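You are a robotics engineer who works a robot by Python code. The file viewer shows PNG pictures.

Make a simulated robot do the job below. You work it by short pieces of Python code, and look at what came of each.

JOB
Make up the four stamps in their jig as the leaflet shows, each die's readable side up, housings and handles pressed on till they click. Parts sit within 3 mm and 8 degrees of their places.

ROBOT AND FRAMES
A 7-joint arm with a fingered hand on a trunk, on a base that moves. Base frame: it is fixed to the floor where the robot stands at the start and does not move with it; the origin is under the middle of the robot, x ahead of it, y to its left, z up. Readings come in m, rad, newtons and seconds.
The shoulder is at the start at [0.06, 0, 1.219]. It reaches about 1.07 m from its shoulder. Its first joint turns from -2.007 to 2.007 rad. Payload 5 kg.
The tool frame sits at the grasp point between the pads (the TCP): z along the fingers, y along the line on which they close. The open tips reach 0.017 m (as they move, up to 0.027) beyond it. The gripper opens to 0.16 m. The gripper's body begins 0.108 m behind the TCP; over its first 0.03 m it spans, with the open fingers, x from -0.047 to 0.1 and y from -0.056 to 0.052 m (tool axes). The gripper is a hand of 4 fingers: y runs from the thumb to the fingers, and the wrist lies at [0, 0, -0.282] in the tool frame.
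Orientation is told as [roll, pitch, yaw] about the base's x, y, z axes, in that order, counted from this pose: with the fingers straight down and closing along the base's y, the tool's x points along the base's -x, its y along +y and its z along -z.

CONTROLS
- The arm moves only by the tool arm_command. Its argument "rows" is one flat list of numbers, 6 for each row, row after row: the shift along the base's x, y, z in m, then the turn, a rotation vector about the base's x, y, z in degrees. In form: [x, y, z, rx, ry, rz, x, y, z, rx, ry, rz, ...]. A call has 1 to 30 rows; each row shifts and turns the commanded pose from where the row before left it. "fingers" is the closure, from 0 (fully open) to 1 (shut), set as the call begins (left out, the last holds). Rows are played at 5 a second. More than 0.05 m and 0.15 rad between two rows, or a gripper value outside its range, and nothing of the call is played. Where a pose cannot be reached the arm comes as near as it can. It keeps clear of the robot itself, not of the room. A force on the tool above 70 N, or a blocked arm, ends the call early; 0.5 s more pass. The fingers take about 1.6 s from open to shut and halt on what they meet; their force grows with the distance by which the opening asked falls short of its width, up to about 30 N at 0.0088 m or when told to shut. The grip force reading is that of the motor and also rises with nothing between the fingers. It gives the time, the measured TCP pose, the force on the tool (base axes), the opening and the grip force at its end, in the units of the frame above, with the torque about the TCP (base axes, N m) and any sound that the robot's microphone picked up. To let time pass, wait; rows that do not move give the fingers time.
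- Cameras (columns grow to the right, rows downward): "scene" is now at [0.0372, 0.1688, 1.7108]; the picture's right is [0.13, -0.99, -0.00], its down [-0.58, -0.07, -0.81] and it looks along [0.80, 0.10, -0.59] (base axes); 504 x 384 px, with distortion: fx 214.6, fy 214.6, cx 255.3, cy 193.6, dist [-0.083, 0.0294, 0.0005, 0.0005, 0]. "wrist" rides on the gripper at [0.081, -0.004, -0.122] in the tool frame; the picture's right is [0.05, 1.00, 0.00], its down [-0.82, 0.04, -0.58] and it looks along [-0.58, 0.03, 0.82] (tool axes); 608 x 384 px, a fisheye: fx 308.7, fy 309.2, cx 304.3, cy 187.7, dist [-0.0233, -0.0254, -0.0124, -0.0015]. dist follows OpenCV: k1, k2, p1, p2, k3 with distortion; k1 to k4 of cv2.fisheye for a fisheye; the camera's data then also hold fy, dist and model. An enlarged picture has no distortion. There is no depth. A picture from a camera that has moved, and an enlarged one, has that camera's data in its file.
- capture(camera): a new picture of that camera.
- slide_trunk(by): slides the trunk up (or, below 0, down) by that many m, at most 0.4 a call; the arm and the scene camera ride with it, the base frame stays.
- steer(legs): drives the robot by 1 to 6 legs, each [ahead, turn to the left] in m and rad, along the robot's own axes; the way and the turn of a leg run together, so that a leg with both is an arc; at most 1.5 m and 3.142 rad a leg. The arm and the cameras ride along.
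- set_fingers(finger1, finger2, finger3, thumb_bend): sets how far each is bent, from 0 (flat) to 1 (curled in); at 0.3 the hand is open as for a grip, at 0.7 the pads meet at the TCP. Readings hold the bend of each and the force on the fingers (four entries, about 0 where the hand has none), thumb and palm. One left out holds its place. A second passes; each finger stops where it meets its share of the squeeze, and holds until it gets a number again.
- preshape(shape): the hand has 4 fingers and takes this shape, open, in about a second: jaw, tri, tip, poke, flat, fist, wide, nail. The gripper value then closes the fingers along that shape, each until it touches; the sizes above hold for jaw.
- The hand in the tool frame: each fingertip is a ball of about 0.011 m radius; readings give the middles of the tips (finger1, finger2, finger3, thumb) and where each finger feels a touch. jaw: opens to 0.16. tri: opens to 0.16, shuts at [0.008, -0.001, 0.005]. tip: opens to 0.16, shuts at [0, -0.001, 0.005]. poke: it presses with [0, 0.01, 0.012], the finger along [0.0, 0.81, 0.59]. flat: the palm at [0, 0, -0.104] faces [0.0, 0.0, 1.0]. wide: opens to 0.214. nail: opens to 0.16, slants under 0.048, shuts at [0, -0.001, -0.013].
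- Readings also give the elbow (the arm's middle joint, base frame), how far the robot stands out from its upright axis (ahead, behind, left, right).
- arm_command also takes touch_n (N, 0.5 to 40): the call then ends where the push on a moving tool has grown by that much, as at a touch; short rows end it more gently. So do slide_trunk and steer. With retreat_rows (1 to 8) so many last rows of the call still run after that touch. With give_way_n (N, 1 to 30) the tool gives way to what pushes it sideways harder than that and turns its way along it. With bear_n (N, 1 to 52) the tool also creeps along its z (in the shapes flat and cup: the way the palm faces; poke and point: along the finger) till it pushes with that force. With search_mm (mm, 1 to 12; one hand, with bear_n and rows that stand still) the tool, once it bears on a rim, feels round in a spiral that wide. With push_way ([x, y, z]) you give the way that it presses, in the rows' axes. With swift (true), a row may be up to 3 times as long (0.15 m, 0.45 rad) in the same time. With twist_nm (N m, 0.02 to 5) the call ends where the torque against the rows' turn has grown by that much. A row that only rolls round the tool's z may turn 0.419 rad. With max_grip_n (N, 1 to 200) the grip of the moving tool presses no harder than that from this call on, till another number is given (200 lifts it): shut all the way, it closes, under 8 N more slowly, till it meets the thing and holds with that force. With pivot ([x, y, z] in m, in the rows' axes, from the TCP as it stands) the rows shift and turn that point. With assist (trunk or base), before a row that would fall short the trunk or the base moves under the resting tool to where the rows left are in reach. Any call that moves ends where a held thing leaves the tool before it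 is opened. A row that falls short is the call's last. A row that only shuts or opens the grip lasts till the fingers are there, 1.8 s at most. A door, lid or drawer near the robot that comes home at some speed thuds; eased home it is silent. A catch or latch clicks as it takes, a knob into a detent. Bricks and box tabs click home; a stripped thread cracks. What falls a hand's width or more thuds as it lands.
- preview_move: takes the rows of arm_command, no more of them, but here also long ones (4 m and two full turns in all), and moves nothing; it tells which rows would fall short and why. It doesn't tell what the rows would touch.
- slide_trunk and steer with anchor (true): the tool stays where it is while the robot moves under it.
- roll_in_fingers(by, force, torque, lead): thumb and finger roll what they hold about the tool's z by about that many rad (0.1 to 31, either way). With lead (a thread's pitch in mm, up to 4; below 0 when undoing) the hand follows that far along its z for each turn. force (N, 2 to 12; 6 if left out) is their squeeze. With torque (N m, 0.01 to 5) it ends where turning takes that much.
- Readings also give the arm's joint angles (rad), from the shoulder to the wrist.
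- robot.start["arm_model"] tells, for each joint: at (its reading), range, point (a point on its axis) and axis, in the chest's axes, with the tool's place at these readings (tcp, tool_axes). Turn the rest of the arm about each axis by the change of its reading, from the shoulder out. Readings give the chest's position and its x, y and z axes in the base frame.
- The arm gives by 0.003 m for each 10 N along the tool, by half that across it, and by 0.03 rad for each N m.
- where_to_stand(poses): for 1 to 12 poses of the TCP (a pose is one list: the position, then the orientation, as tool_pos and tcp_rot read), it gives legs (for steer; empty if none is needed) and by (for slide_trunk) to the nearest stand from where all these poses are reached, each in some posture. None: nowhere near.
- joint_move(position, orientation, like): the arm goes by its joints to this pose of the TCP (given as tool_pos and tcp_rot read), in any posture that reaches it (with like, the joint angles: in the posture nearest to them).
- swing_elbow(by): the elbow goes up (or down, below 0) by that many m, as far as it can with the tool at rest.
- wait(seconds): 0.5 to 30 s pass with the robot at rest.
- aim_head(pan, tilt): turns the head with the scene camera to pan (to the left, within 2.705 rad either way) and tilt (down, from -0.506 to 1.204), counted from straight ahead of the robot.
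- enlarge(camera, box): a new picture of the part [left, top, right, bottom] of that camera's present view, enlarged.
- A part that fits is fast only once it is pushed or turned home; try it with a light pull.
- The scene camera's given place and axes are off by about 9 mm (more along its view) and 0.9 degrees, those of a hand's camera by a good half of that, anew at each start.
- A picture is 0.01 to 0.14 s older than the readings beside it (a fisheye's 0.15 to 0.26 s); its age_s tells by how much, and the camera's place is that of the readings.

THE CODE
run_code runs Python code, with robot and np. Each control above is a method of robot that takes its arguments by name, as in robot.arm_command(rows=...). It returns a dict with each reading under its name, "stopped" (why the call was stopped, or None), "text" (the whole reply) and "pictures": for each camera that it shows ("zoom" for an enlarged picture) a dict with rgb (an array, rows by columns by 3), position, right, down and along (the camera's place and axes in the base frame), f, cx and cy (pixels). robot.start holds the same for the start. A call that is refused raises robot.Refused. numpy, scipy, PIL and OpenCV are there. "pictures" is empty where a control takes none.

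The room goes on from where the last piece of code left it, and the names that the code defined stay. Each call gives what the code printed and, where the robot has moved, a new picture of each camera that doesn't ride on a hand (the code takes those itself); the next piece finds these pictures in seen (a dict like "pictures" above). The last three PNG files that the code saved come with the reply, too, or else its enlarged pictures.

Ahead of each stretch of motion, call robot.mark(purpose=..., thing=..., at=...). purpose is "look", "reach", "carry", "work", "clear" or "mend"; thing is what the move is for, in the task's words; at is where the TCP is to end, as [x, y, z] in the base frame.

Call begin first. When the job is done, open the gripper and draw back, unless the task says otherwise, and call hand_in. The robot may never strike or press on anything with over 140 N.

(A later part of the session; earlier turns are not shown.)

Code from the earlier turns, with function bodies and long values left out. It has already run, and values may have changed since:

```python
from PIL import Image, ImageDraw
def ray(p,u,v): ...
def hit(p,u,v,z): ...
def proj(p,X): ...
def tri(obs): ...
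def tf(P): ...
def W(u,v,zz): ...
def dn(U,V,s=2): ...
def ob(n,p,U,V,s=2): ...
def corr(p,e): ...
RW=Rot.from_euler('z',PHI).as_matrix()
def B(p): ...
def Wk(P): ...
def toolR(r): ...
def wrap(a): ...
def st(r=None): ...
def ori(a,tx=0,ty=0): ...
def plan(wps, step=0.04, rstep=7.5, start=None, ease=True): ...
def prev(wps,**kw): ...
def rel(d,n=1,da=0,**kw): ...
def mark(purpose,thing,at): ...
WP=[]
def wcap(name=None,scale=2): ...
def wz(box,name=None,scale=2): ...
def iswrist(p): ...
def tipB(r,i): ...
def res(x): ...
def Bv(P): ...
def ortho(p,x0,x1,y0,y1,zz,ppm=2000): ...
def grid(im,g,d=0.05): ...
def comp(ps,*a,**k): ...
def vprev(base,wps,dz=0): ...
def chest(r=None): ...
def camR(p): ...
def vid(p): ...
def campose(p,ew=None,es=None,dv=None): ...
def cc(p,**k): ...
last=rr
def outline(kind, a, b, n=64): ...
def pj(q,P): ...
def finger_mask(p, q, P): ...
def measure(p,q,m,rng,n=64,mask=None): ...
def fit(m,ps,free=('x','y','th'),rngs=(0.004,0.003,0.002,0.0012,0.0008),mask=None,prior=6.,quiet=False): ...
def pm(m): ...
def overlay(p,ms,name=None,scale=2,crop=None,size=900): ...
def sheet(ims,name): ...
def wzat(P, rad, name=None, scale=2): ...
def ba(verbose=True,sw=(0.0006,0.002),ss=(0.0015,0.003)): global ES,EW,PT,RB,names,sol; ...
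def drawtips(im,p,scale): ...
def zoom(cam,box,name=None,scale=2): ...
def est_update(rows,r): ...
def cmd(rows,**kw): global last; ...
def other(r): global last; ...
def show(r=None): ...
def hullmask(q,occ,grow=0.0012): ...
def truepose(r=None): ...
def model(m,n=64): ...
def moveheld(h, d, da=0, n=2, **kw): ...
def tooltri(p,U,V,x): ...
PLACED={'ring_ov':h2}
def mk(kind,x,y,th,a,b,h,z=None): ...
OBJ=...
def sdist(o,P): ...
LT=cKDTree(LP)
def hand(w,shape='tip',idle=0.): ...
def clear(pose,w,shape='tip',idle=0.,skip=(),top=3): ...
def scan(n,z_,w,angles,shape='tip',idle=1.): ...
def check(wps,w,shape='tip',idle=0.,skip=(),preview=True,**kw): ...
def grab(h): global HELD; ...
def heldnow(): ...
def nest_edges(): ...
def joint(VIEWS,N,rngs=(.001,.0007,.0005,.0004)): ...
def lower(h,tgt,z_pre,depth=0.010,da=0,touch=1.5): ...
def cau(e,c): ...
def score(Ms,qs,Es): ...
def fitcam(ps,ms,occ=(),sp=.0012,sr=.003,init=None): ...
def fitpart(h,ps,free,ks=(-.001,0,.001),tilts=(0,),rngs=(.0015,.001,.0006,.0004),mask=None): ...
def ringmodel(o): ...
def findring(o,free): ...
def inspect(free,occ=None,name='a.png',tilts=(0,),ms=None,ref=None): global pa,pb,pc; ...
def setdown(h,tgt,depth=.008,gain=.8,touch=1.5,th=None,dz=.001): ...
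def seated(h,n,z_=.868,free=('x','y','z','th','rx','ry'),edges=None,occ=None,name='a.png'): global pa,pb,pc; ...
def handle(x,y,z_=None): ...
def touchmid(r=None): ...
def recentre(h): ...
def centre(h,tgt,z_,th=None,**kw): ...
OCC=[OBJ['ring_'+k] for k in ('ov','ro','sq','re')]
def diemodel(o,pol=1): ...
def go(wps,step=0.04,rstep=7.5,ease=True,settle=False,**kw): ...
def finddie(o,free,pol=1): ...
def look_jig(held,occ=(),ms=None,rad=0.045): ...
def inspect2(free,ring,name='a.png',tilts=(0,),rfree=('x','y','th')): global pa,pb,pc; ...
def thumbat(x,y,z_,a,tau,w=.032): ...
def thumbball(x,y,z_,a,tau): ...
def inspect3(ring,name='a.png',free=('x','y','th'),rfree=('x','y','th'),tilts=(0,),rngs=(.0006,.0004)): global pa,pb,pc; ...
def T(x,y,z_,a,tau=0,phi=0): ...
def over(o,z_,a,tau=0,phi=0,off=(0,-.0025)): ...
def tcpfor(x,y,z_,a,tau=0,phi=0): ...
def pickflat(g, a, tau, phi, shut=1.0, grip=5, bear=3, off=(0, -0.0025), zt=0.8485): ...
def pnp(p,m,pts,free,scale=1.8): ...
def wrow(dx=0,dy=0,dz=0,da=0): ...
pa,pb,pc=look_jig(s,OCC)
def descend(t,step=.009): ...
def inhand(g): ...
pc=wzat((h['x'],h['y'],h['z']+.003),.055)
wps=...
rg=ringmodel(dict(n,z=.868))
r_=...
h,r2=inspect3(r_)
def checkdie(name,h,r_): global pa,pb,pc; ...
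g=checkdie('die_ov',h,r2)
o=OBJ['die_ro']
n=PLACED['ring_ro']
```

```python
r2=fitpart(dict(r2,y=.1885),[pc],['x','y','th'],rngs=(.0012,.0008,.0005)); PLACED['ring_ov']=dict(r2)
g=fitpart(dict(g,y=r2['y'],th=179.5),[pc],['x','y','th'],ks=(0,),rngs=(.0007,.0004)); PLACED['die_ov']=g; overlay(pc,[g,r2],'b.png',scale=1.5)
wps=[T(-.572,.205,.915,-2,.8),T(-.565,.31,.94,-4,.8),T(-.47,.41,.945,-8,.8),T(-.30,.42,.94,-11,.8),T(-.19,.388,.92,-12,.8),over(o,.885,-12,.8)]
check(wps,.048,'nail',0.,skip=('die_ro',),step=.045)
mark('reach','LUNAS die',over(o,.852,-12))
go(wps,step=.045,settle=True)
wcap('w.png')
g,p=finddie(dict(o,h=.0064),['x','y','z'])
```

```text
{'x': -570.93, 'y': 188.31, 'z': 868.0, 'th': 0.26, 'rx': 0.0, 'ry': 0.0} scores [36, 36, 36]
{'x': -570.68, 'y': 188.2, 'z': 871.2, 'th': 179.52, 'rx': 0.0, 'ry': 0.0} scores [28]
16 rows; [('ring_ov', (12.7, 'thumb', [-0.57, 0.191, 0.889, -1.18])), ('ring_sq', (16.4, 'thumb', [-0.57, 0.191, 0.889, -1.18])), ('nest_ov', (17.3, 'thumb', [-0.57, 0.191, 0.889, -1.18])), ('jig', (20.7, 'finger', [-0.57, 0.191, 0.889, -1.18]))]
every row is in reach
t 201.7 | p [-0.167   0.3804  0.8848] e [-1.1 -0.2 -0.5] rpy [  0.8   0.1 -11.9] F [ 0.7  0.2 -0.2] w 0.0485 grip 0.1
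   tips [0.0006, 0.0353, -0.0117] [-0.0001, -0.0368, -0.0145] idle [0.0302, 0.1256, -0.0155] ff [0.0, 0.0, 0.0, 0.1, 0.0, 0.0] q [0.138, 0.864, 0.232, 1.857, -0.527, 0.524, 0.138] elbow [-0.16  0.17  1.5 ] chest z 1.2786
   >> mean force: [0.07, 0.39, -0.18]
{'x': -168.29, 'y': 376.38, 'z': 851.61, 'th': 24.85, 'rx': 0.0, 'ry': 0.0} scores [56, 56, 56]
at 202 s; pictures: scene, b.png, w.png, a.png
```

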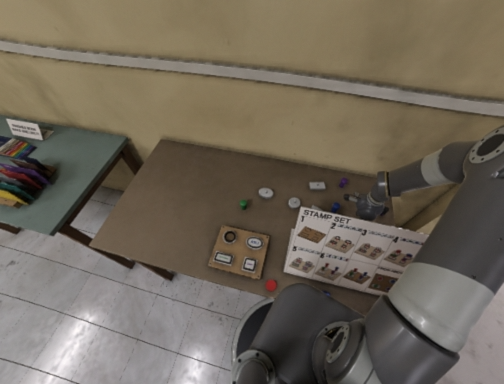

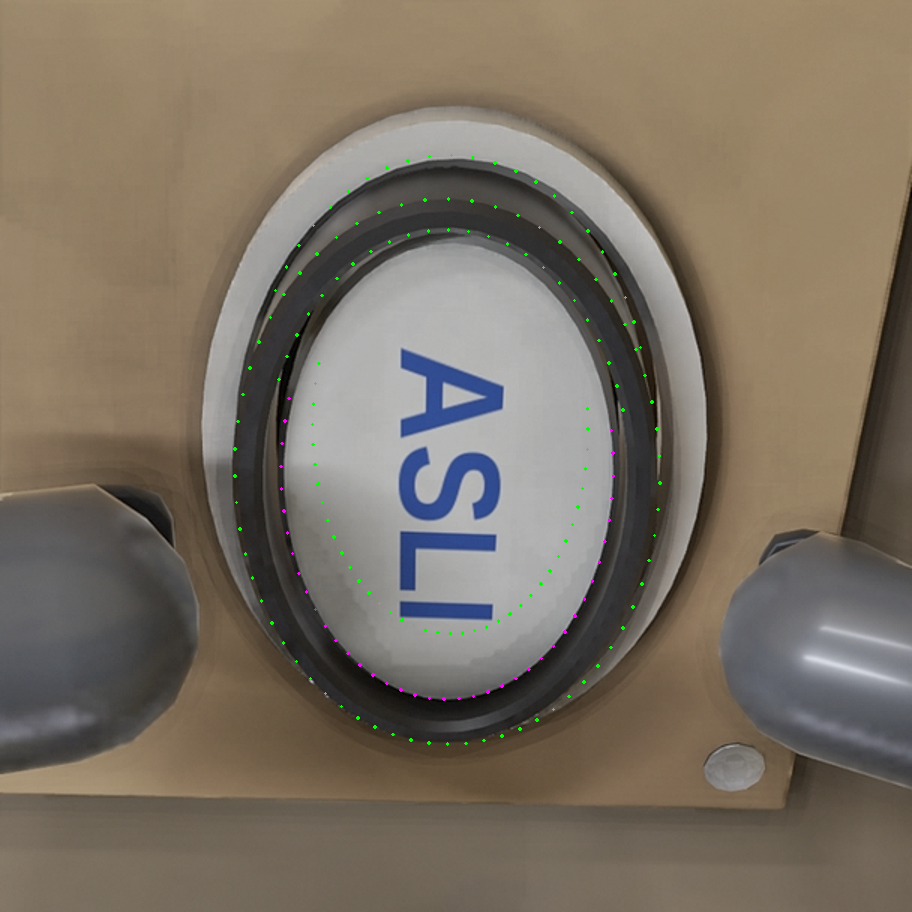

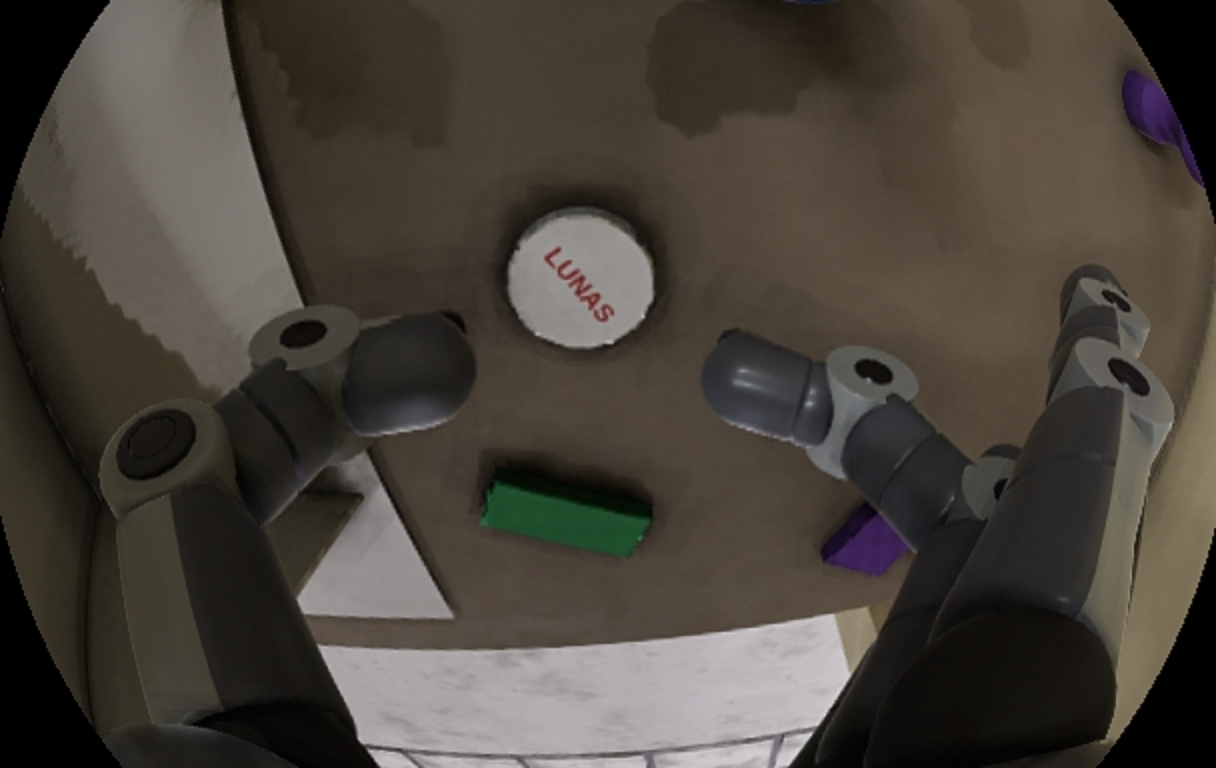

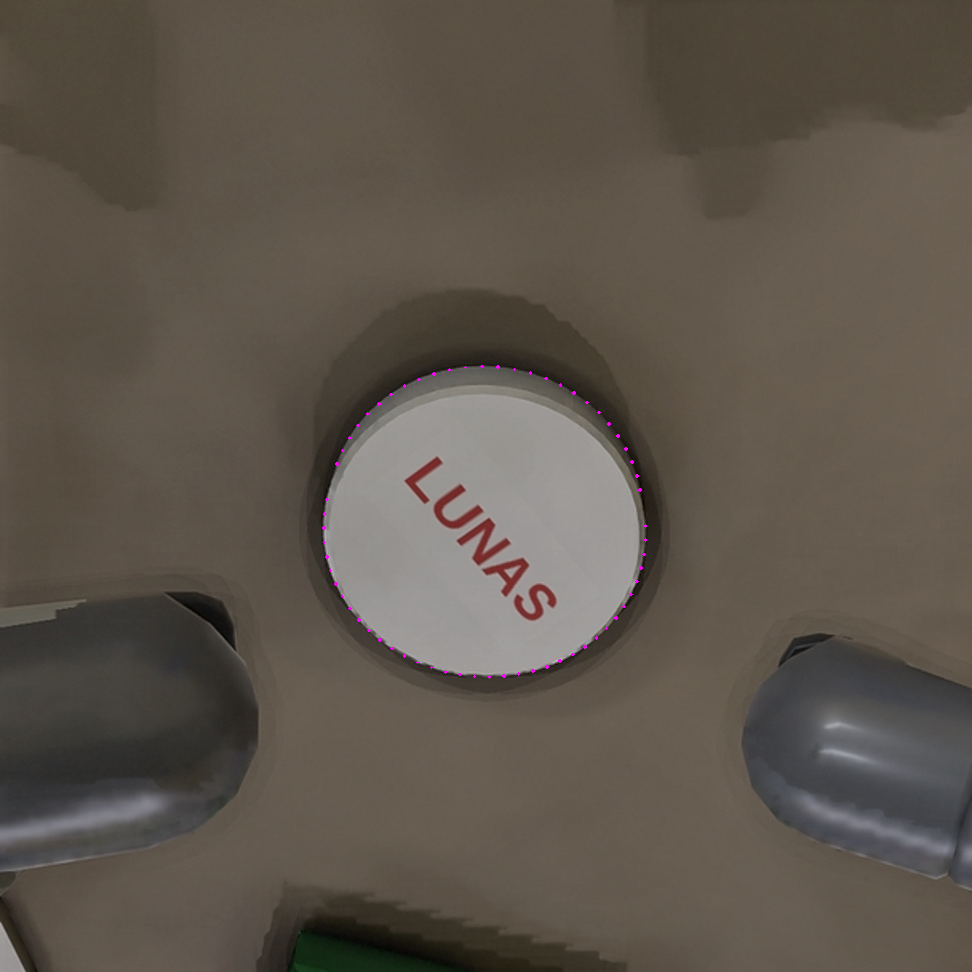

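```python
def textdir(p,zz,cond):
    im=p['rgb'].astype(int); v,u=np.nonzero(cond(im)); q=cc(p)
    P=np.array([Wk(hit(q,a,b,zz))[:2] for a,b in zip(u[::3],v[::3])]); c=P.mean(0); w,V=np.linalg.eigh(np.cov((P-c).T)); return c,np.degrees(np.arctan2(V[1,1],V[0,1]))%180
print(textdir(p,.858,lambda im:(im[...,0]-im[...,1]>35)))
def padmodel(o): return dict(o,rx=0.,ry=0.,edges=[((0,'h',1),'back',0),((0,0.,1),'front',0)])
pg=wzat((-.076,.356,.855),.05); m=fit(padmodel(OBJ['pad_re']),[pg],['x','y','th'],rngs=(.005,.003,.002,.001)); overlay(pg,[m],'b.png',scale=1.5); OBJ['pad_re'].update(x=m['x'],y=m['y'],th=m['th'])
t=over(g,.8521,-12,.8,0,off=(0,-.0015))
descend(t)
g2,p=finddie(dict(g),['x','y','z']); inhand(g2)
```

```text
(array([-0.1678,  0.3762]), np.float64(28.680610741017517))
{'x': -76.1, 'y': 353.75, 'th': 61.53, 'a': 58.0, 'b': 24.0, 'h': 8.0, 'z': 850.0, 'rx': 0.0, 'ry': 0.0, 'n': 67, 'med': 0.17}
t 203.2 | p [-0.1676  0.3781  0.8525] e [1.  1.  1.1] rpy [  0.8   0.1 -11.9] F [-0.2  0.1 -0.2] w 0.0485 grip 0.1
   tips [0.0006, 0.0353, -0.0117] [-0.0001, -0.0368, -0.0145] idle [0.0302, 0.1256, -0.0155] ff [0.0, 0.1, 0.0, 0.0, 0.0, 0.0] q [0.122, 0.93, 0.213, 1.84, -0.545, 0.466, 0.182] elbow [-0.16  0.18  1.48] chest z 1.2791
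   >> mean force: [-0.1, -0.18, 0.03]
{'x': -167.6, 'y': 377.47, 'z': 851.0, 'th': 24.77, 'rx': 0.0, 'ry': 0.0} scores [55, 55, 55]
part in hand [ 0.1879 -0.6727 -1.4642] turn 36.68881391833104
at 203 s; pictures: scene, b.png, a.png
```

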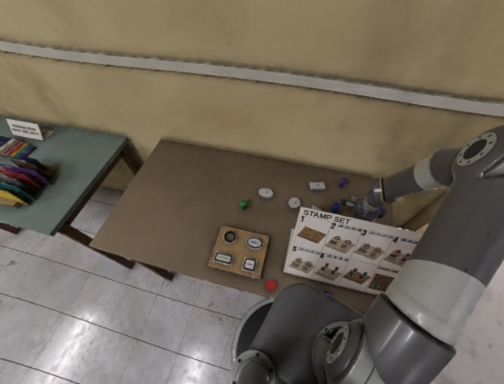

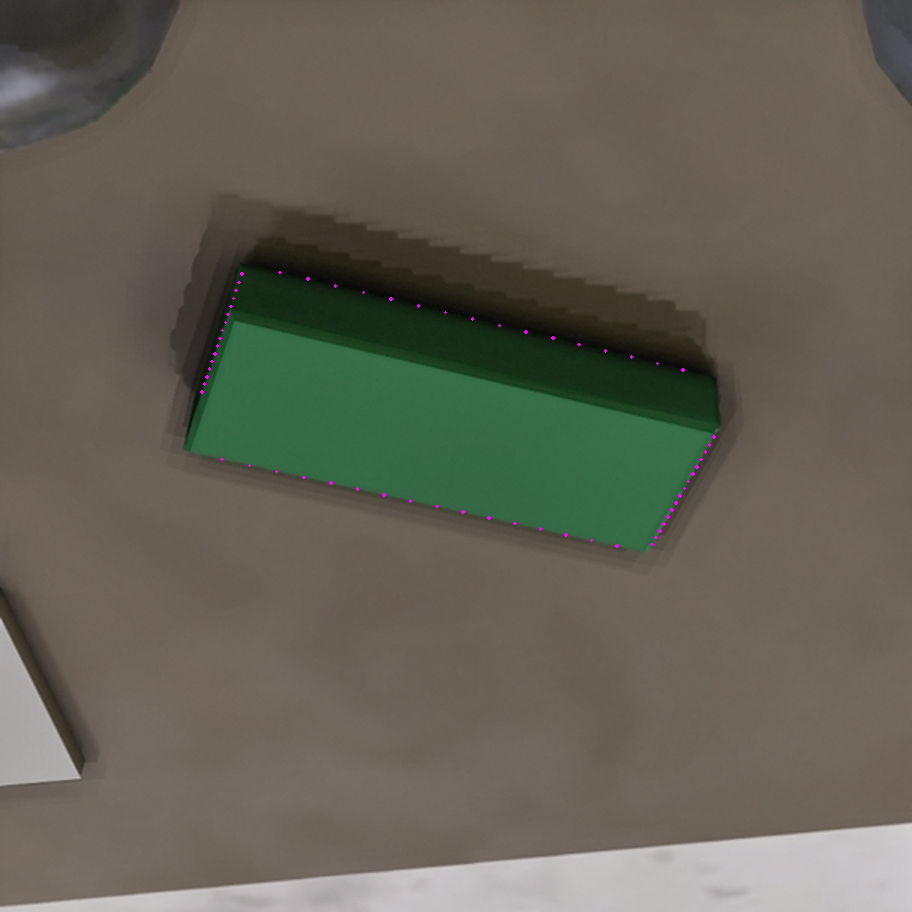

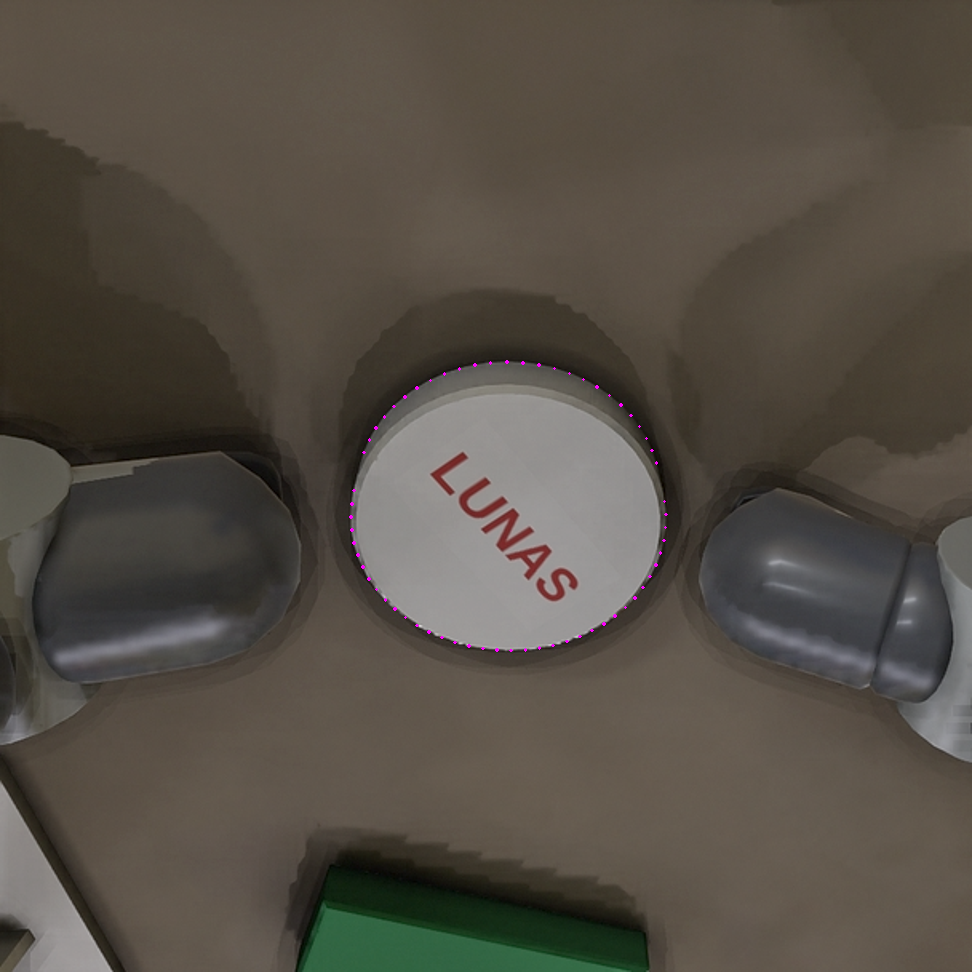

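```python
def nailgrip(g,name,what,dest):
    global pc
    cmd([[0]*6],fingers=.9,max_grip_n=5)
    other(robot.set_fingers(finger1=0,finger3=0))
    ok=last['finger forces'][1]>1.5 and last['finger forces'][4]>1.5
    if not ok: print('WEAK GRIP'); return None
    grab(recentre(g)); OBJ.pop(name,None)
    mark('carry',what,dest)
    cmd([[0,0,.002,0,0,0],[0,0,.006,0,0,0],[0,0,.008,0,0,0],[0,0,.008,0,0,0]])
    h=heldnow(); pc=wzat((h['x'],h['y'],h['z']+.003),.055)
    h=fitpart(h,[pc],['x','y','z']+(['th'] if (h['b'] or h['kind']=='r') else [])); overlay(pc,[h],'a.png',scale=1.6); inhand(h); return h
g2['th']=28.3
h=nailgrip(g2,'die_ro','LUNAS die',(n['x'],n['y'],.881))
print(textdir(pc,h['z']+.007,lambda im:(im[...,0]-im[...,1]>35)))
```

```text
t 204.3 | p [-0.1675  0.3783  0.8527] e [0.7 0.5 0.8] rpy [  0.8   0.2 -11.9] F [ 0.1 -0.   1.9] w 0.0309 grip 5.2
   tips [0.0006, 0.0262, -0.0123] [-0.0004, -0.0291, -0.014] idle [0.0304, 0.1154, -0.0065] ff [0.0, 4.6, 0.3, 0.1, 4.8, 0.0] q [0.122, 0.93, 0.213, 1.84, -0.545, 0.466, 0.182] elbow [-0.16  0.18  1.48] chest z 1.279
   >> mean force: [0.09, 0.25, 0.69]
   >> touch: [-, [-0.0008, 0.0192, -0.003], [-0.0302, 0.1129, 0.0047], [0.002, -0.02, -0.0019]]
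t 205.3 | p [-0.1674  0.3783  0.8528] e [0.5 0.3 0.7] rpy [  0.8   0.2 -11.9] F [-0.7  0.1  0.9] w 0.1357 grip 5.0
   tips [0.0006, 0.0262, -0.0123] [-0.0004, -0.0291, -0.014] idle [0.0301, 0.1192, -0.0099] ff [0.0, 4.7, 0.1, 0.0, 5.0, 0.1] q [0.122, 0.929, 0.213, 1.84, -0.545, 0.466, 0.182] elbow [-0.16  0.18  1.48] chest z 1.279
   >> mean force: [0.02, -0.25, 0.59]
   >> touch: [-, [-0.0014, 0.0184, -0.0028], -, [0.0013, -0.0194, -0.0022]]
in hand [-0.0518 -0.5001 -1.8334] [-0.7037  0.3474 40.1854]
t 206.6 | p [-0.1675  0.3785  0.877 ] e [-0.8  0.8  0.6] rpy [  0.8   0.2 -11.9] F [ 0.3 -0.4 -0.7] w 0.1357 grip 4.4
   tips [0.0006, 0.0262, -0.0123] [-0.0004, -0.0291, -0.014] idle [0.0301, 0.1192, -0.0099] ff [0.0, 4.5, 0.0, 0.1, 4.7, 0.1] q [0.133, 0.88, 0.229, 1.861, -0.539, 0.501, 0.162] elbow [-0.16  0.17  1.5 ] chest z 1.279
   >> touch: [-, [-0.0009, 0.0192, -0.0033], -, [0.0016, -0.0195, -0.0016]]
{'x': -167.95, 'y': 377.13, 'z': 875.46, 'th': 28.31, 'rx': 0.01, 'ry': 0.02} scores [41, 41, 41]
part in hand [-0.152  -1.4373 -1.4674] turn 40.186200376348474
(array([-0.1676,  0.377 ]), np.float64(27.385353830268457))
at 207 s; pictures: scene, a.png
```

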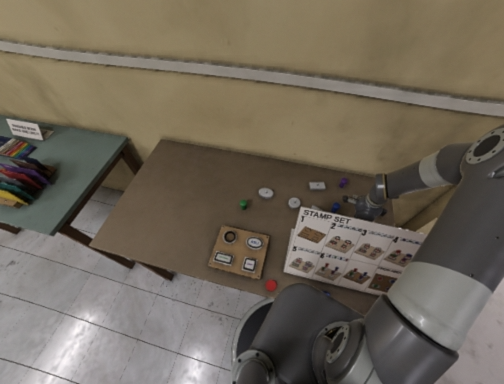

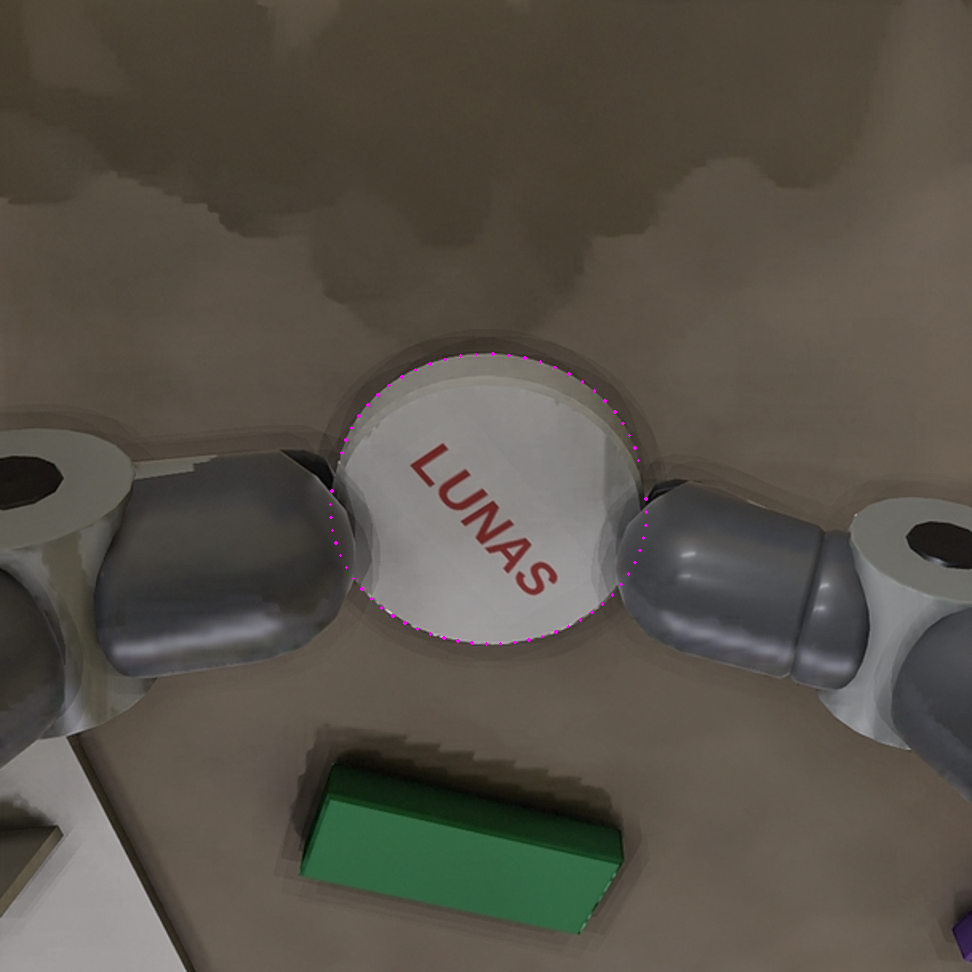

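```python
h['th']=27.4; grab(h); p0=truepose()[0]
wps=[T(p0[0]-.012,p0[1]+.003,.915,-12.5,.8),T(-.26,.395,.94,-17,.8),T(-.45,.39,.94,-27,.8),T(-.59,.30,.932,-36,.8),T(-.665,.205,.908,-39.5,.8),tcpfor(n['x'],n['y'],.8885,-39.8,.8)]
check(wps,.032,'nail',.3,step=.038,rstep=7)
go(wps,step=.038,rstep=7,settle=True)
rg=ringmodel(dict(n,z=.868))
wcap('w.png')
if last['finger forces'][1]>.5:
    h,r_=inspect3(rg,free=('x','y'),rfree=('x','y'),rngs=(.0008,.0005,.0004))
    print(textdir(pc,h['z']+.007,lambda im:(im[...,0]-im[...,1]>50)&(im[...,0]>2*im[...,1])))
```

```text
in hand [-0.152  -1.4373 -1.4674] [-0.7091  0.3362 39.2753]
19 rows; [('ring_ro', (9.7, 'finger', [-0.677, 0.191, 0.89, -39.8])), ('nest_ro', (16.9, 'finger', [-0.677, 0.191, 0.89, -39.8])), ('jig', (21.9, 'finger', [-0.677, 0.191, 0.89, -39.8])), ('leaf', (30.3, 'thumb', [-0.168, 0.378, 0.877, -11.878]))]
every row is in reach
t 210.9 | p [-0.6772  0.1901  0.89  ] e [-1.2 -1.6  0.1] rpy [  0.8  -0.  -39.8] F [-0.1  0.2 -0.7] w 0.1357 grip 3.7
   tips [0.0006, 0.0262, -0.0123] [-0.0004, -0.0291, -0.014] idle [0.0301, 0.1192, -0.0099] ff [0.0, 4.4, 0.0, 0.0, 4.4, 0.1] q [-1.126, 0.808, 0.084, 1.934, -0.312, 0.475, 1.627] elbow [-0.52  0.08  1.52] chest z 1.279
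   >> mean force: [-0.1, -0.19, -0.37]
   >> touch: [-, [-0.0014, 0.0186, -0.002], -, [0.0033, -0.0197, -0.0018]]
cam dv mm [ 0.43 -0.22 -0.78] mrad [-0.2 -0.5  1.3] scores [121, 126, 126]
held {'x': -677.76, 'y': 188.93, 'z': 887.76} -0.4
{'x': -677.84, 'y': 189.08, 'z': 887.76, 'th': -0.4, 'rx': -0.1, 'ry': -0.23} scores [33]
{'x': -677.68, 'y': 189.92, 'z': 868.0, 'th': 84.88, 'rx': 0.0, 'ry': 0.0} scores [33]
(array([-0.6764,  0.1889]), np.float64(179.06732492793586))
at 211 s; pictures: scene, w.png, a.png
```

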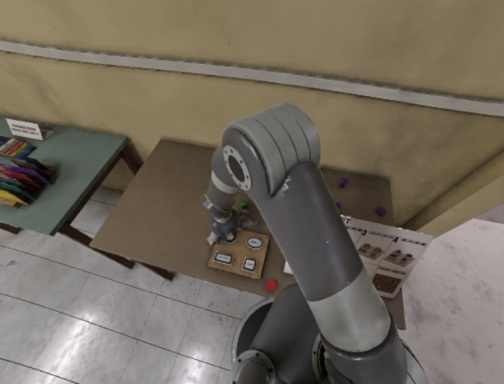

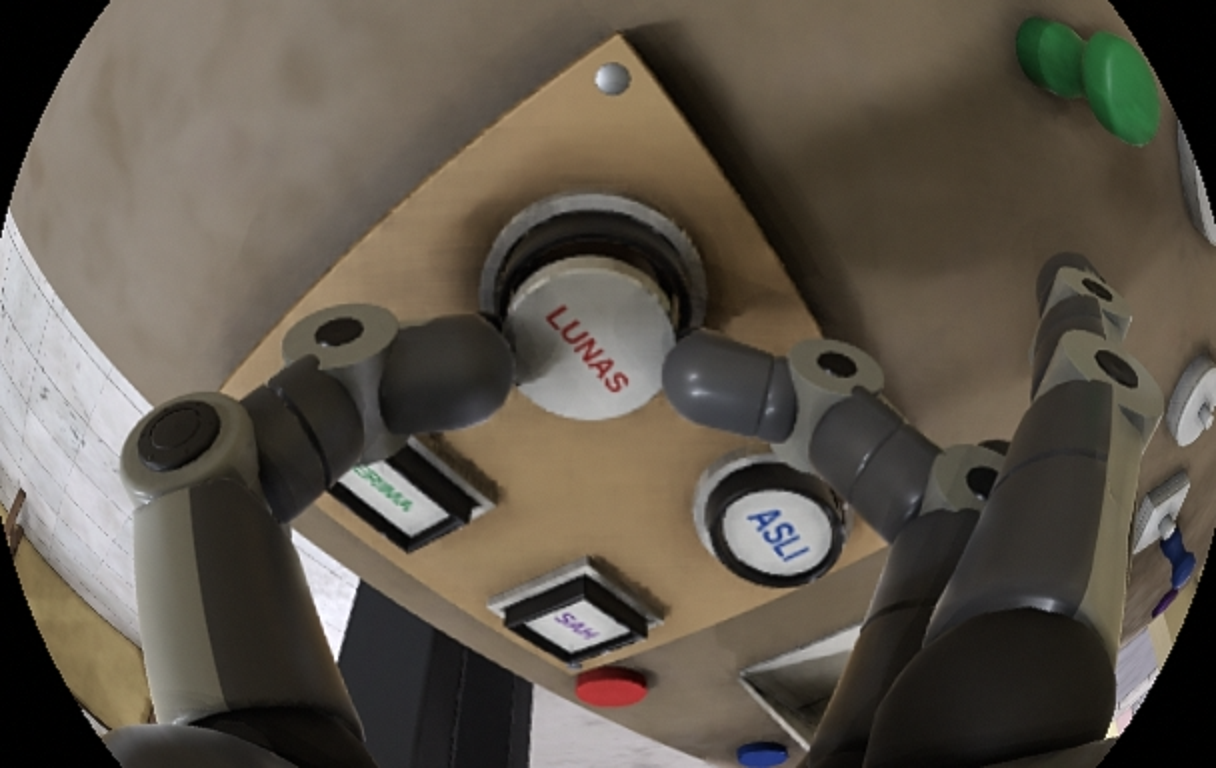

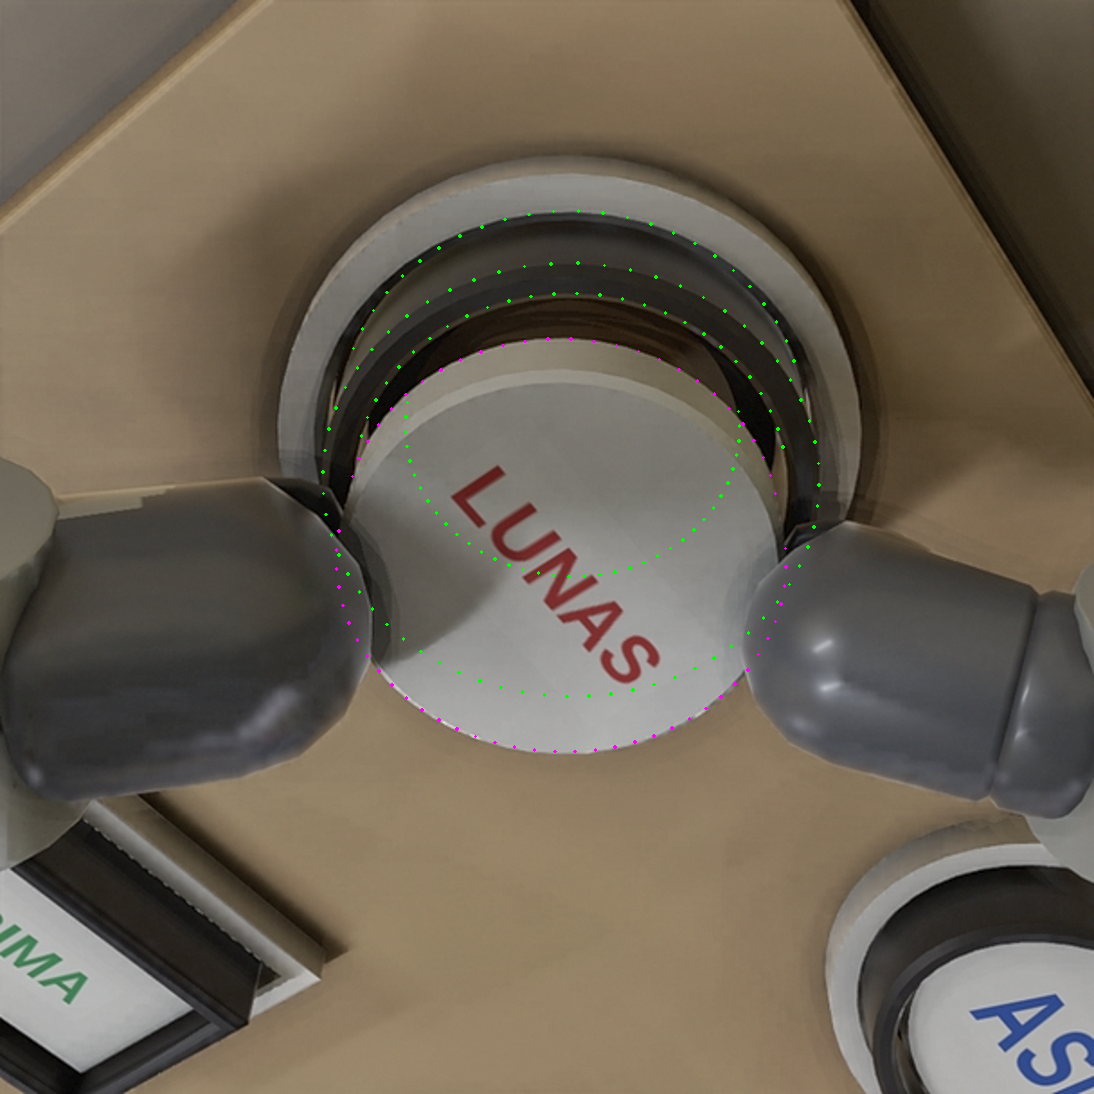

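```python
setdown(h,(r_['x'],r_['y']),depth=.012,gain=1.0,touch=1.5,dz=.0013)
h,r2=inspect3(r_,free=('x','y'),rfree=('x','y'))
```

```text
in hand [-0.3072 -1.3699 -1.4683] [-0.7091  0.3362 39.2753]
t 213.3 | p [-0.6769  0.1913  0.8811] e [0.3 0.7 3.7] rpy [  0.8  -0.  -39.8] F [-0.  -0.1  1. ] w 0.1383 grip 5.0
   tips [0.0006, 0.0262, -0.0123] [0.0009, -0.0289, -0.0145] idle [0.0305, 0.122, -0.0111] ff [0.0, 4.8, 0.1, 0.1, 5.6, 0.1] q [-1.126, 0.829, 0.079, 1.923, -0.307, 0.461, 1.632] elbow [-0.52  0.08  1.51] chest z 1.2789
   >> touch: [-, [-0.0016, 0.0193, -0.0018], -, [0.0033, -0.0194, -0.0011]]
   >> stopped in row 10: the force on the tool changed by as much as was asked; the commanded pose now lies on the row's line, as far along as the tool got
cam dv mm [ 0.07  0.63 -0.77] mrad [-0.2 -0.1 -1.3] scores [79, 101, 101]
held {'x': -677.96, 'y': 191.12, 'z': 878.82} -0.62
{'x': -677.58, 'y': 190.95, 'z': 878.82, 'th': -0.62, 'rx': -0.1, 'ry': -0.22} scores [27]
{'x': -677.52, 'y': 190.37, 'z': 868.0, 'th': 84.88, 'rx': 0.0, 'ry': 0.0} scores [31]
at 213 s; pictures: scene, a.png
```

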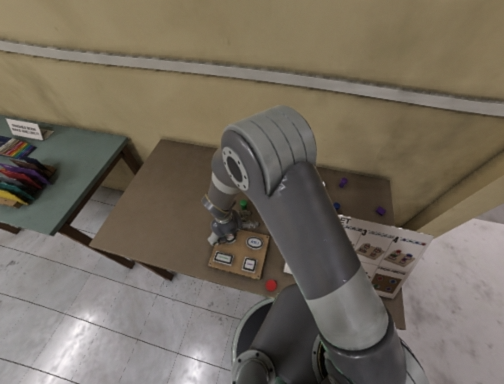

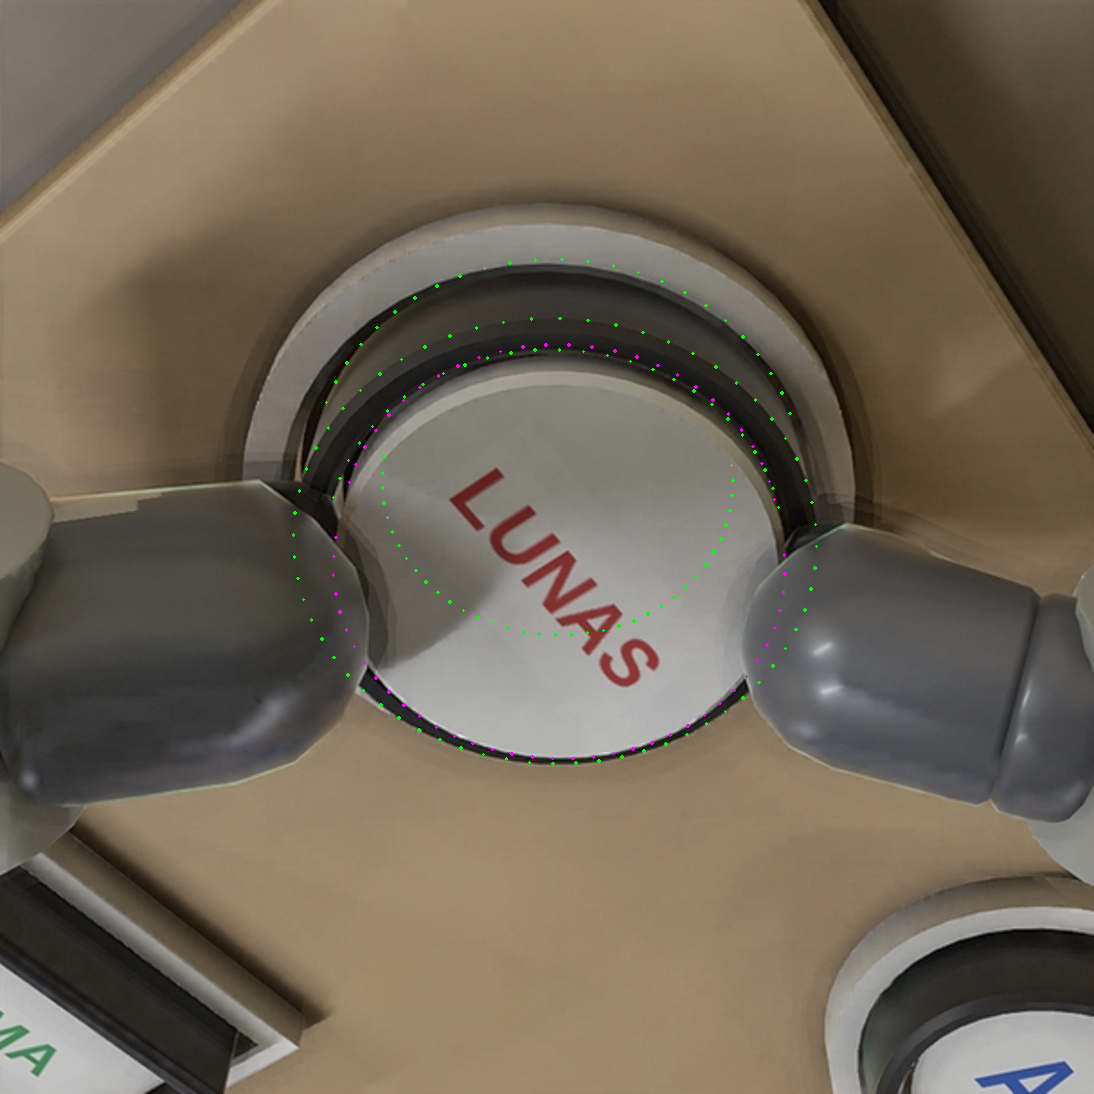

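```python
mark('clear','LUNAS die',(h['x'],h['y'],.89))
cmd([wrow(dz=.0006),wrow(dz=.0002),wrow(dz=.0002),wrow(dz=.0003),wrow(dz=.003),wrow(dz=.004)],fingers=.72)
s=dict(h,x=r2['x'],y=r2['y'],z=.8712,rx=0.,ry=0.,edges=[((.0006,.0068,1),'back',1)])
pa,pb,pc=look_jig(s,OCC); g=fitpart(s,[pc],['x','y'],ks=(0,),rngs=(.0015,.001,.0007,.0004)); r2=fitpart(r2,[pc],['x','y'],rngs=(.0012,.0008,.0005)); overlay(pc,[g,r2],'a.png',scale=1.8)
PLACED['die_ro']=g; PLACED['ring_ro']=r2
print(textdir(pc,.878,lambda im:(im[...,0]-im[...,1]>50)&(im[...,0]>2*im[...,1])))
for k in ('sq','ov','ro','re'):
    r=PLACED['ring_'+k]; OBJ['ring_'+k].update(x=r['x'],y=r['y'],h=.0135)
OBJ.pop('die_re_in',None)
scan('pad_re',.852,.034,[61.5,-118.5],'nail',1.)
scan('pad_sq',.852,.044,[-122,-32,58,148],'nail',1.)
scan('pad_ov',.852,.046,[5,185],'nail',1.)
scan('pad_ro',.852,.048,range(-150,211,30),'nail',1.)
```

```text
t 215.8 | p [-0.6768  0.191   0.8899] e [ 0.4 -0.9  1. ] rpy [  0.8  -0.  -39.9] F [-0.5  0.  -0.3] w 0.0464 grip 0.2
   tips [-0.0008, 0.0332, -0.0116] [0.0001, -0.0356, -0.0138] idle [0.0298, 0.1243, -0.0154] ff [0.1, 0.1, 0.1, 0.0, 0.1, 0.1] q [-1.124, 0.81, 0.08, 1.932, -0.307, 0.475, 1.625] elbow [-0.52  0.08  1.52] chest z 1.279
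cam dv mm [ 0.74  0.36 -2.65] mrad [ 0.1  0.1 -1.2] scores [140, 140, 140]
{'x': -677.41, 'y': 191.25, 'z': 871.2, 'th': -0.62, 'rx': 0.0, 'ry': 0.0} scores [26]
{'x': -677.43, 'y': 190.35, 'z': 868.0, 'th': 84.88, 'rx': 0.0, 'ry': 0.0} scores [54, 54, 54]
(array([-0.6767,  0.1912]), np.float64(178.28238244780326))
pad_re 62 [(10.7, 'leaf', 'cam'), (36.5, 'han_ov', 'idle')] | shut [(10.7, 'leaf', 'cam')]
pad_re -118 [(18.8, 'leaf', 'idle'), (81.7, 'han_ov', 'thumb')] | shut [(-5.9, 'leaf', 'idle')]
pad_sq -122 [(80.7, 'pad_re', 'idle'), (100.3, 'leaf', 'idle')] | shut [(73.1, 'pad_re', 'idle')]
pad_sq -32 [(31.0, 'pad_re', 'thumb'), (76.1, 'wall', 'idle')] | shut [(34.1, 'pad_re', 'thumb')]
pad_sq 58 [(64.3, 'han_sq', 'idle'), (84.2, 'pad_re', 'thumb')] | shut [(84.1, 'pad_re', 'thumb')]
pad_sq 148 [(-3.0, 'pad_re', 'idle'), (48.7, 'leaf', 'idle')] | shut [(-14.9, 'pad_re', 'idle')]
pad_ov 5 [(-11.8, 'leaf', 'idle'), (125.7, 'pad_ro', 'cam')] | shut [(-11.6, 'leaf', 'idle')]
pad_ov 185 [(-9.9, 'leaf', 'thumb'), (96.0, 'han_ro', 'cam')] | shut [(-7.1, 'leaf', 'thumb')]
pad_ro -150 [(2.8, 'jig', 'thumb'), (24.2, 'nest_sq', 'thumb')] | shut [(5.2, 'jig', 'thumb')]
pad_ro -120 [(-10.0, 'jig', 'thumb'), (2.9, 'nest_sq', 'thumb')] | shut [(-8.5, 'jig', 'thumb')]
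pad_ro -90 [(-2.9, 'jig', 'thumb'), (14.2, 'nest_sq', 'thumb')] | shut [(-2.8, 'jig', 'thumb')]
pad_ro -60 [(-10.4, 'leaf', 'idle'), (19.5, 'jig', 'thumb')] | shut [(-9.5, 'leaf', 'idle')]
pad_ro -30 [(-9.6, 'leaf', 'idle'), (37.5, 'jig', 'thumb')] | shut [(-8.9, 'leaf', 'idle')]
pad_ro 0 [(-5.8, 'leaf', 'idle'), (3.5, 'jig', 'idle')] | shut [(-5.2, 'leaf', 'idle')]
pad_ro 30 [(-13.0, 'jig', 'idle'), (-8.1, 'ring_sq', 'idle')] | shut [(-30.5, 'jig', 'idle')]
pad_ro 60 [(-13.5, 'nest_sq', 'idle'), (-13.0, 'jig', 'idle')] | shut [(-30.5, 'jig', 'idle')]
pad_ro 90 [(-13.5, 'nest_sq', 'idle'), (-13.0, 'jig', 'idle')] | shut [(-30.5, 'jig', 'idle')]
pad_ro 120 [(19.8, 'leaf', 'thumb'), (20.5, 'jig', 'finger')] | shut [(17.9, 'jig', 'idle')]
pad_ro 150 [(4.4, 'leaf', 'thumb'), (38.0, 'jig', 'finger')] | shut [(8.1, 'leaf', 'thumb')]
pad_ro 180 [(23.6, 'leaf', 'thumb'), (32.3, 'jig', 'thumb')] | shut [(23.6, 'leaf', 'thumb')]
pad_ro 210 [(2.8, 'jig', 'thumb'), (24.2, 'nest_sq', 'thumb')] | shut [(5.2, 'jig', 'thumb')]
at 216 s; pictures: scene, a.png
```

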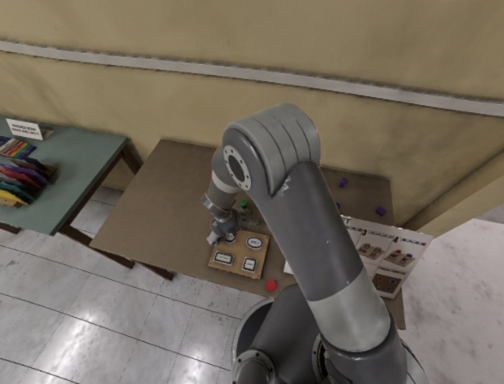

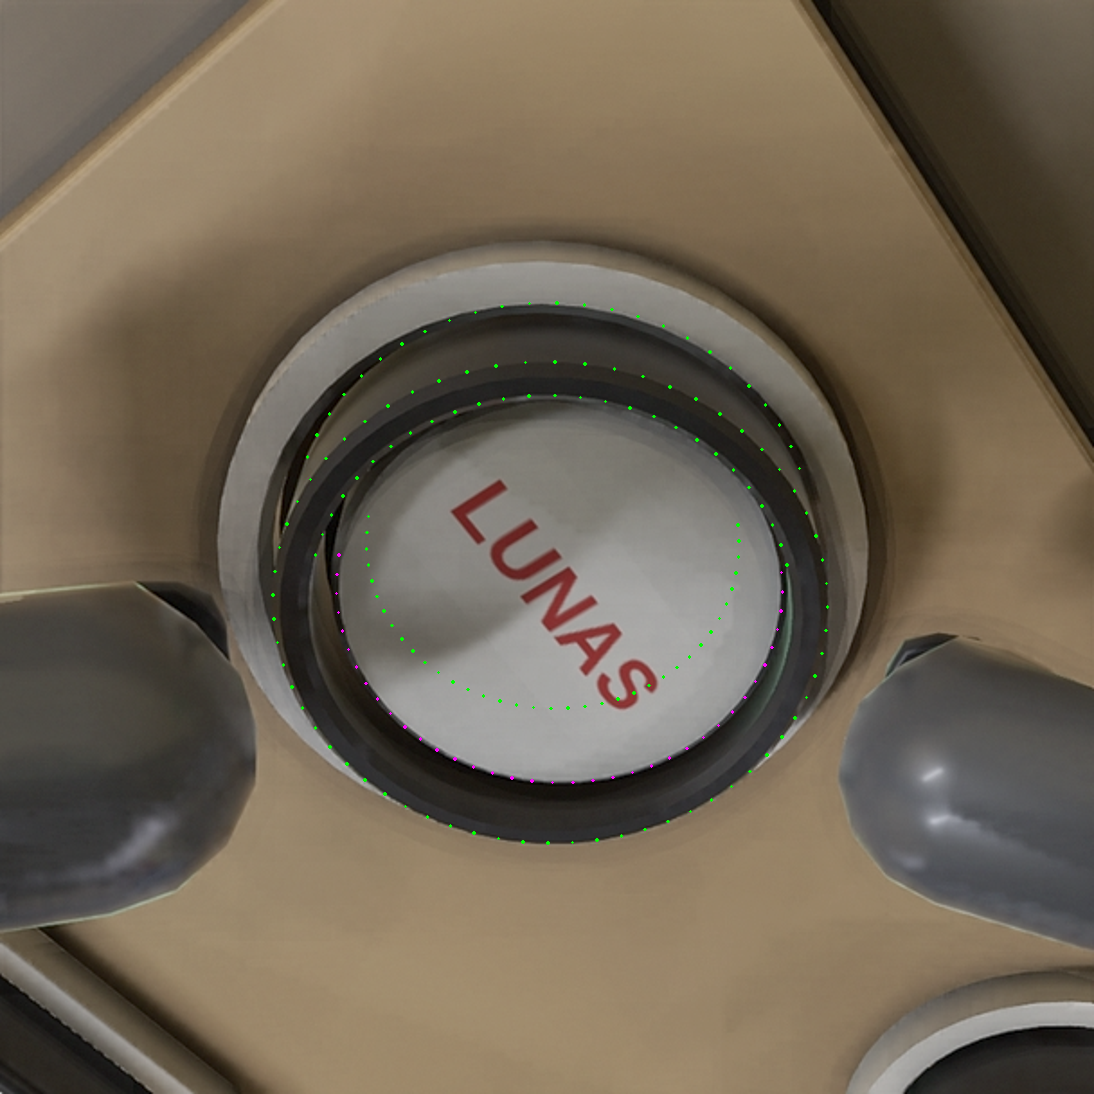

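```python
pw=WP[-2]; q=cc(pw); print(pw['r']['time_s'])
im=Image.fromarray((255*(pw['rgb']/255.)**.6).astype(np.uint8)).resize((1216,768),Image.BICUBIC); D=ImageDraw.Draw(im)
L=LT.data; ok=((Bv(L)-q['position'])@q['along'])>0.01
panel=np.abs(L[:,1]-(.101+(L[:,2]-.85)*.58))<.008; base=L[:,2]<.856
for sel,col in ((ok&~panel&~base,(255,0,0)),(ok&base,(0,255,0))):
    for u,v in pj(q,L[sel][::2])*2: D.point([u,v],fill=col); D.point([u+1,v],fill=col)
im.save('a.png'); print(np.unique(np.round(L[~panel&~base][:,0],2)))
print(np.round(Wk(hit(q,362/2,495/2,.853)),4),np.round(Wk(hit(q,454/2,617/2,.853)),4))
```

```text
201.7
[-0.36 -0.35 -0.34 -0.33 -0.32 -0.31 -0.3  -0.29 -0.28 -0.27 -0.26 -0.25 -0.24 -0.23 -0.22 -0.21 -0.2  -0.19 -0.18 -0.17 -0.16 -0.15 -0.14 -0.13 -0.12 -0.11
 -0.1  -0.09 -0.08 -0.03 -0.02 -0.01]
[-0.0952  0.2774  0.853 ] [-0.0107  0.2859  0.853 ]
at 216 s; pictures: a.png
```

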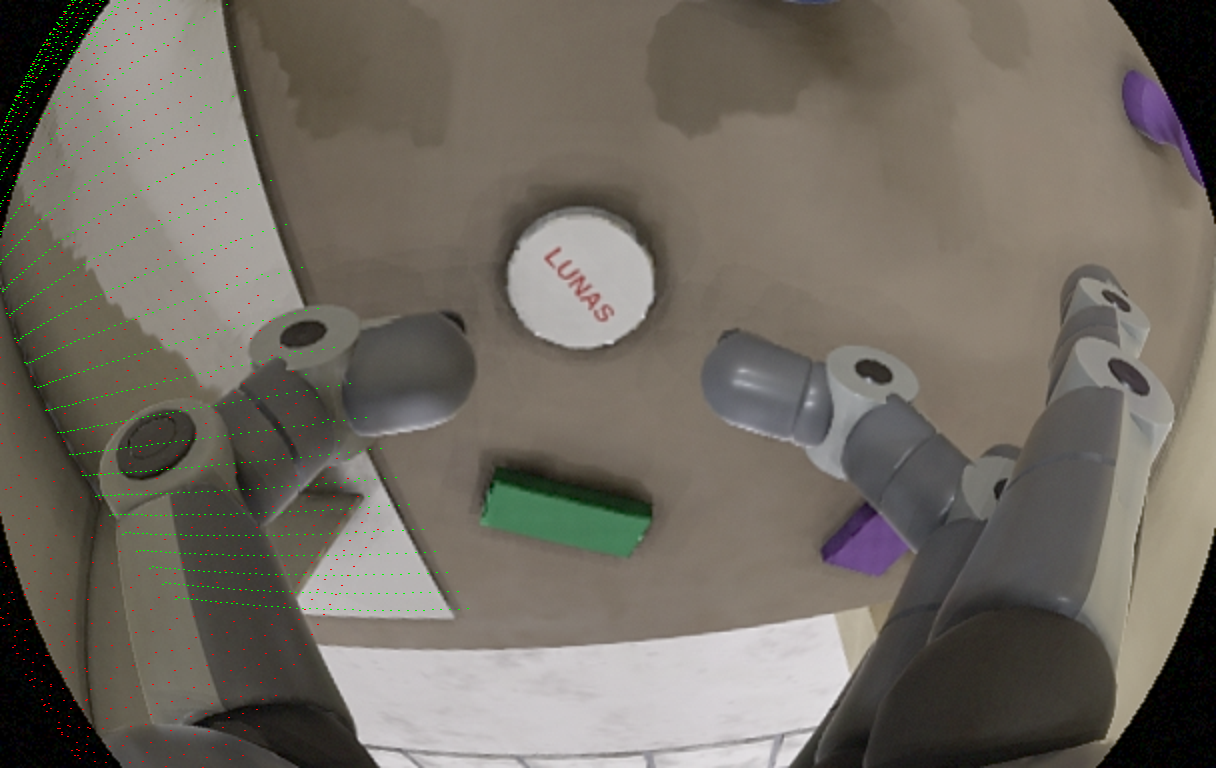

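```python
for uv in [(362,495),(330,546),(297,598)]:
    o_,d_=ray(q,uv[0]/2,uv[1]/2); o_=Wk(o_); d_=d_@RW; print(np.round(o_+d_*(-.095-o_[0])/d_[0],4))
S_=L[~panel&~base&(L[:,0]<-.07)]; 
for zz in (.86,.9,.95,1.0,1.05): print(zz,np.round(S_[np.abs(S_[:,2]-zz)<.006][:,1].mean(),3) if (np.abs(S_[:,2]-zz)<.006).any() else None)
o=OBJ['pad_re']
for a in (61.5,-118.5): print(a,clear(over(o,.852,a,.8),.036,'nail',0,skip=('pad_re',),top=3),clear(over(o,.852,a,.8),.018,'nail',.45,skip=('pad_re',),top=2))
```

```text
[-0.095   0.2772  0.8528]
[-0.095   0.2711  0.8783]
[-0.095   0.2646  0.9021]
0.86 0.278
0.9 0.266
0.95 0.251
1.0 0.236
1.05 None
61.5 [(11.1, 'leaf', 'cam'), (34.3, 'han_ov', 'idle'), (93.1, 'pad_sq', 'idle')] [(11.1, 'leaf', 'cam'), (45.1, 'han_ov', 'idle')]
-118.5 [(21.3, 'leaf', 'idle'), (83.2, 'han_ov', 'thumb'), (97.7, 'pad_sq', 'cam')] [(10.3, 'leaf', 'idle'), (83.2, 'han_ov', 'thumb')]
at 216 s; pictures: none, as the robot has not moved
```

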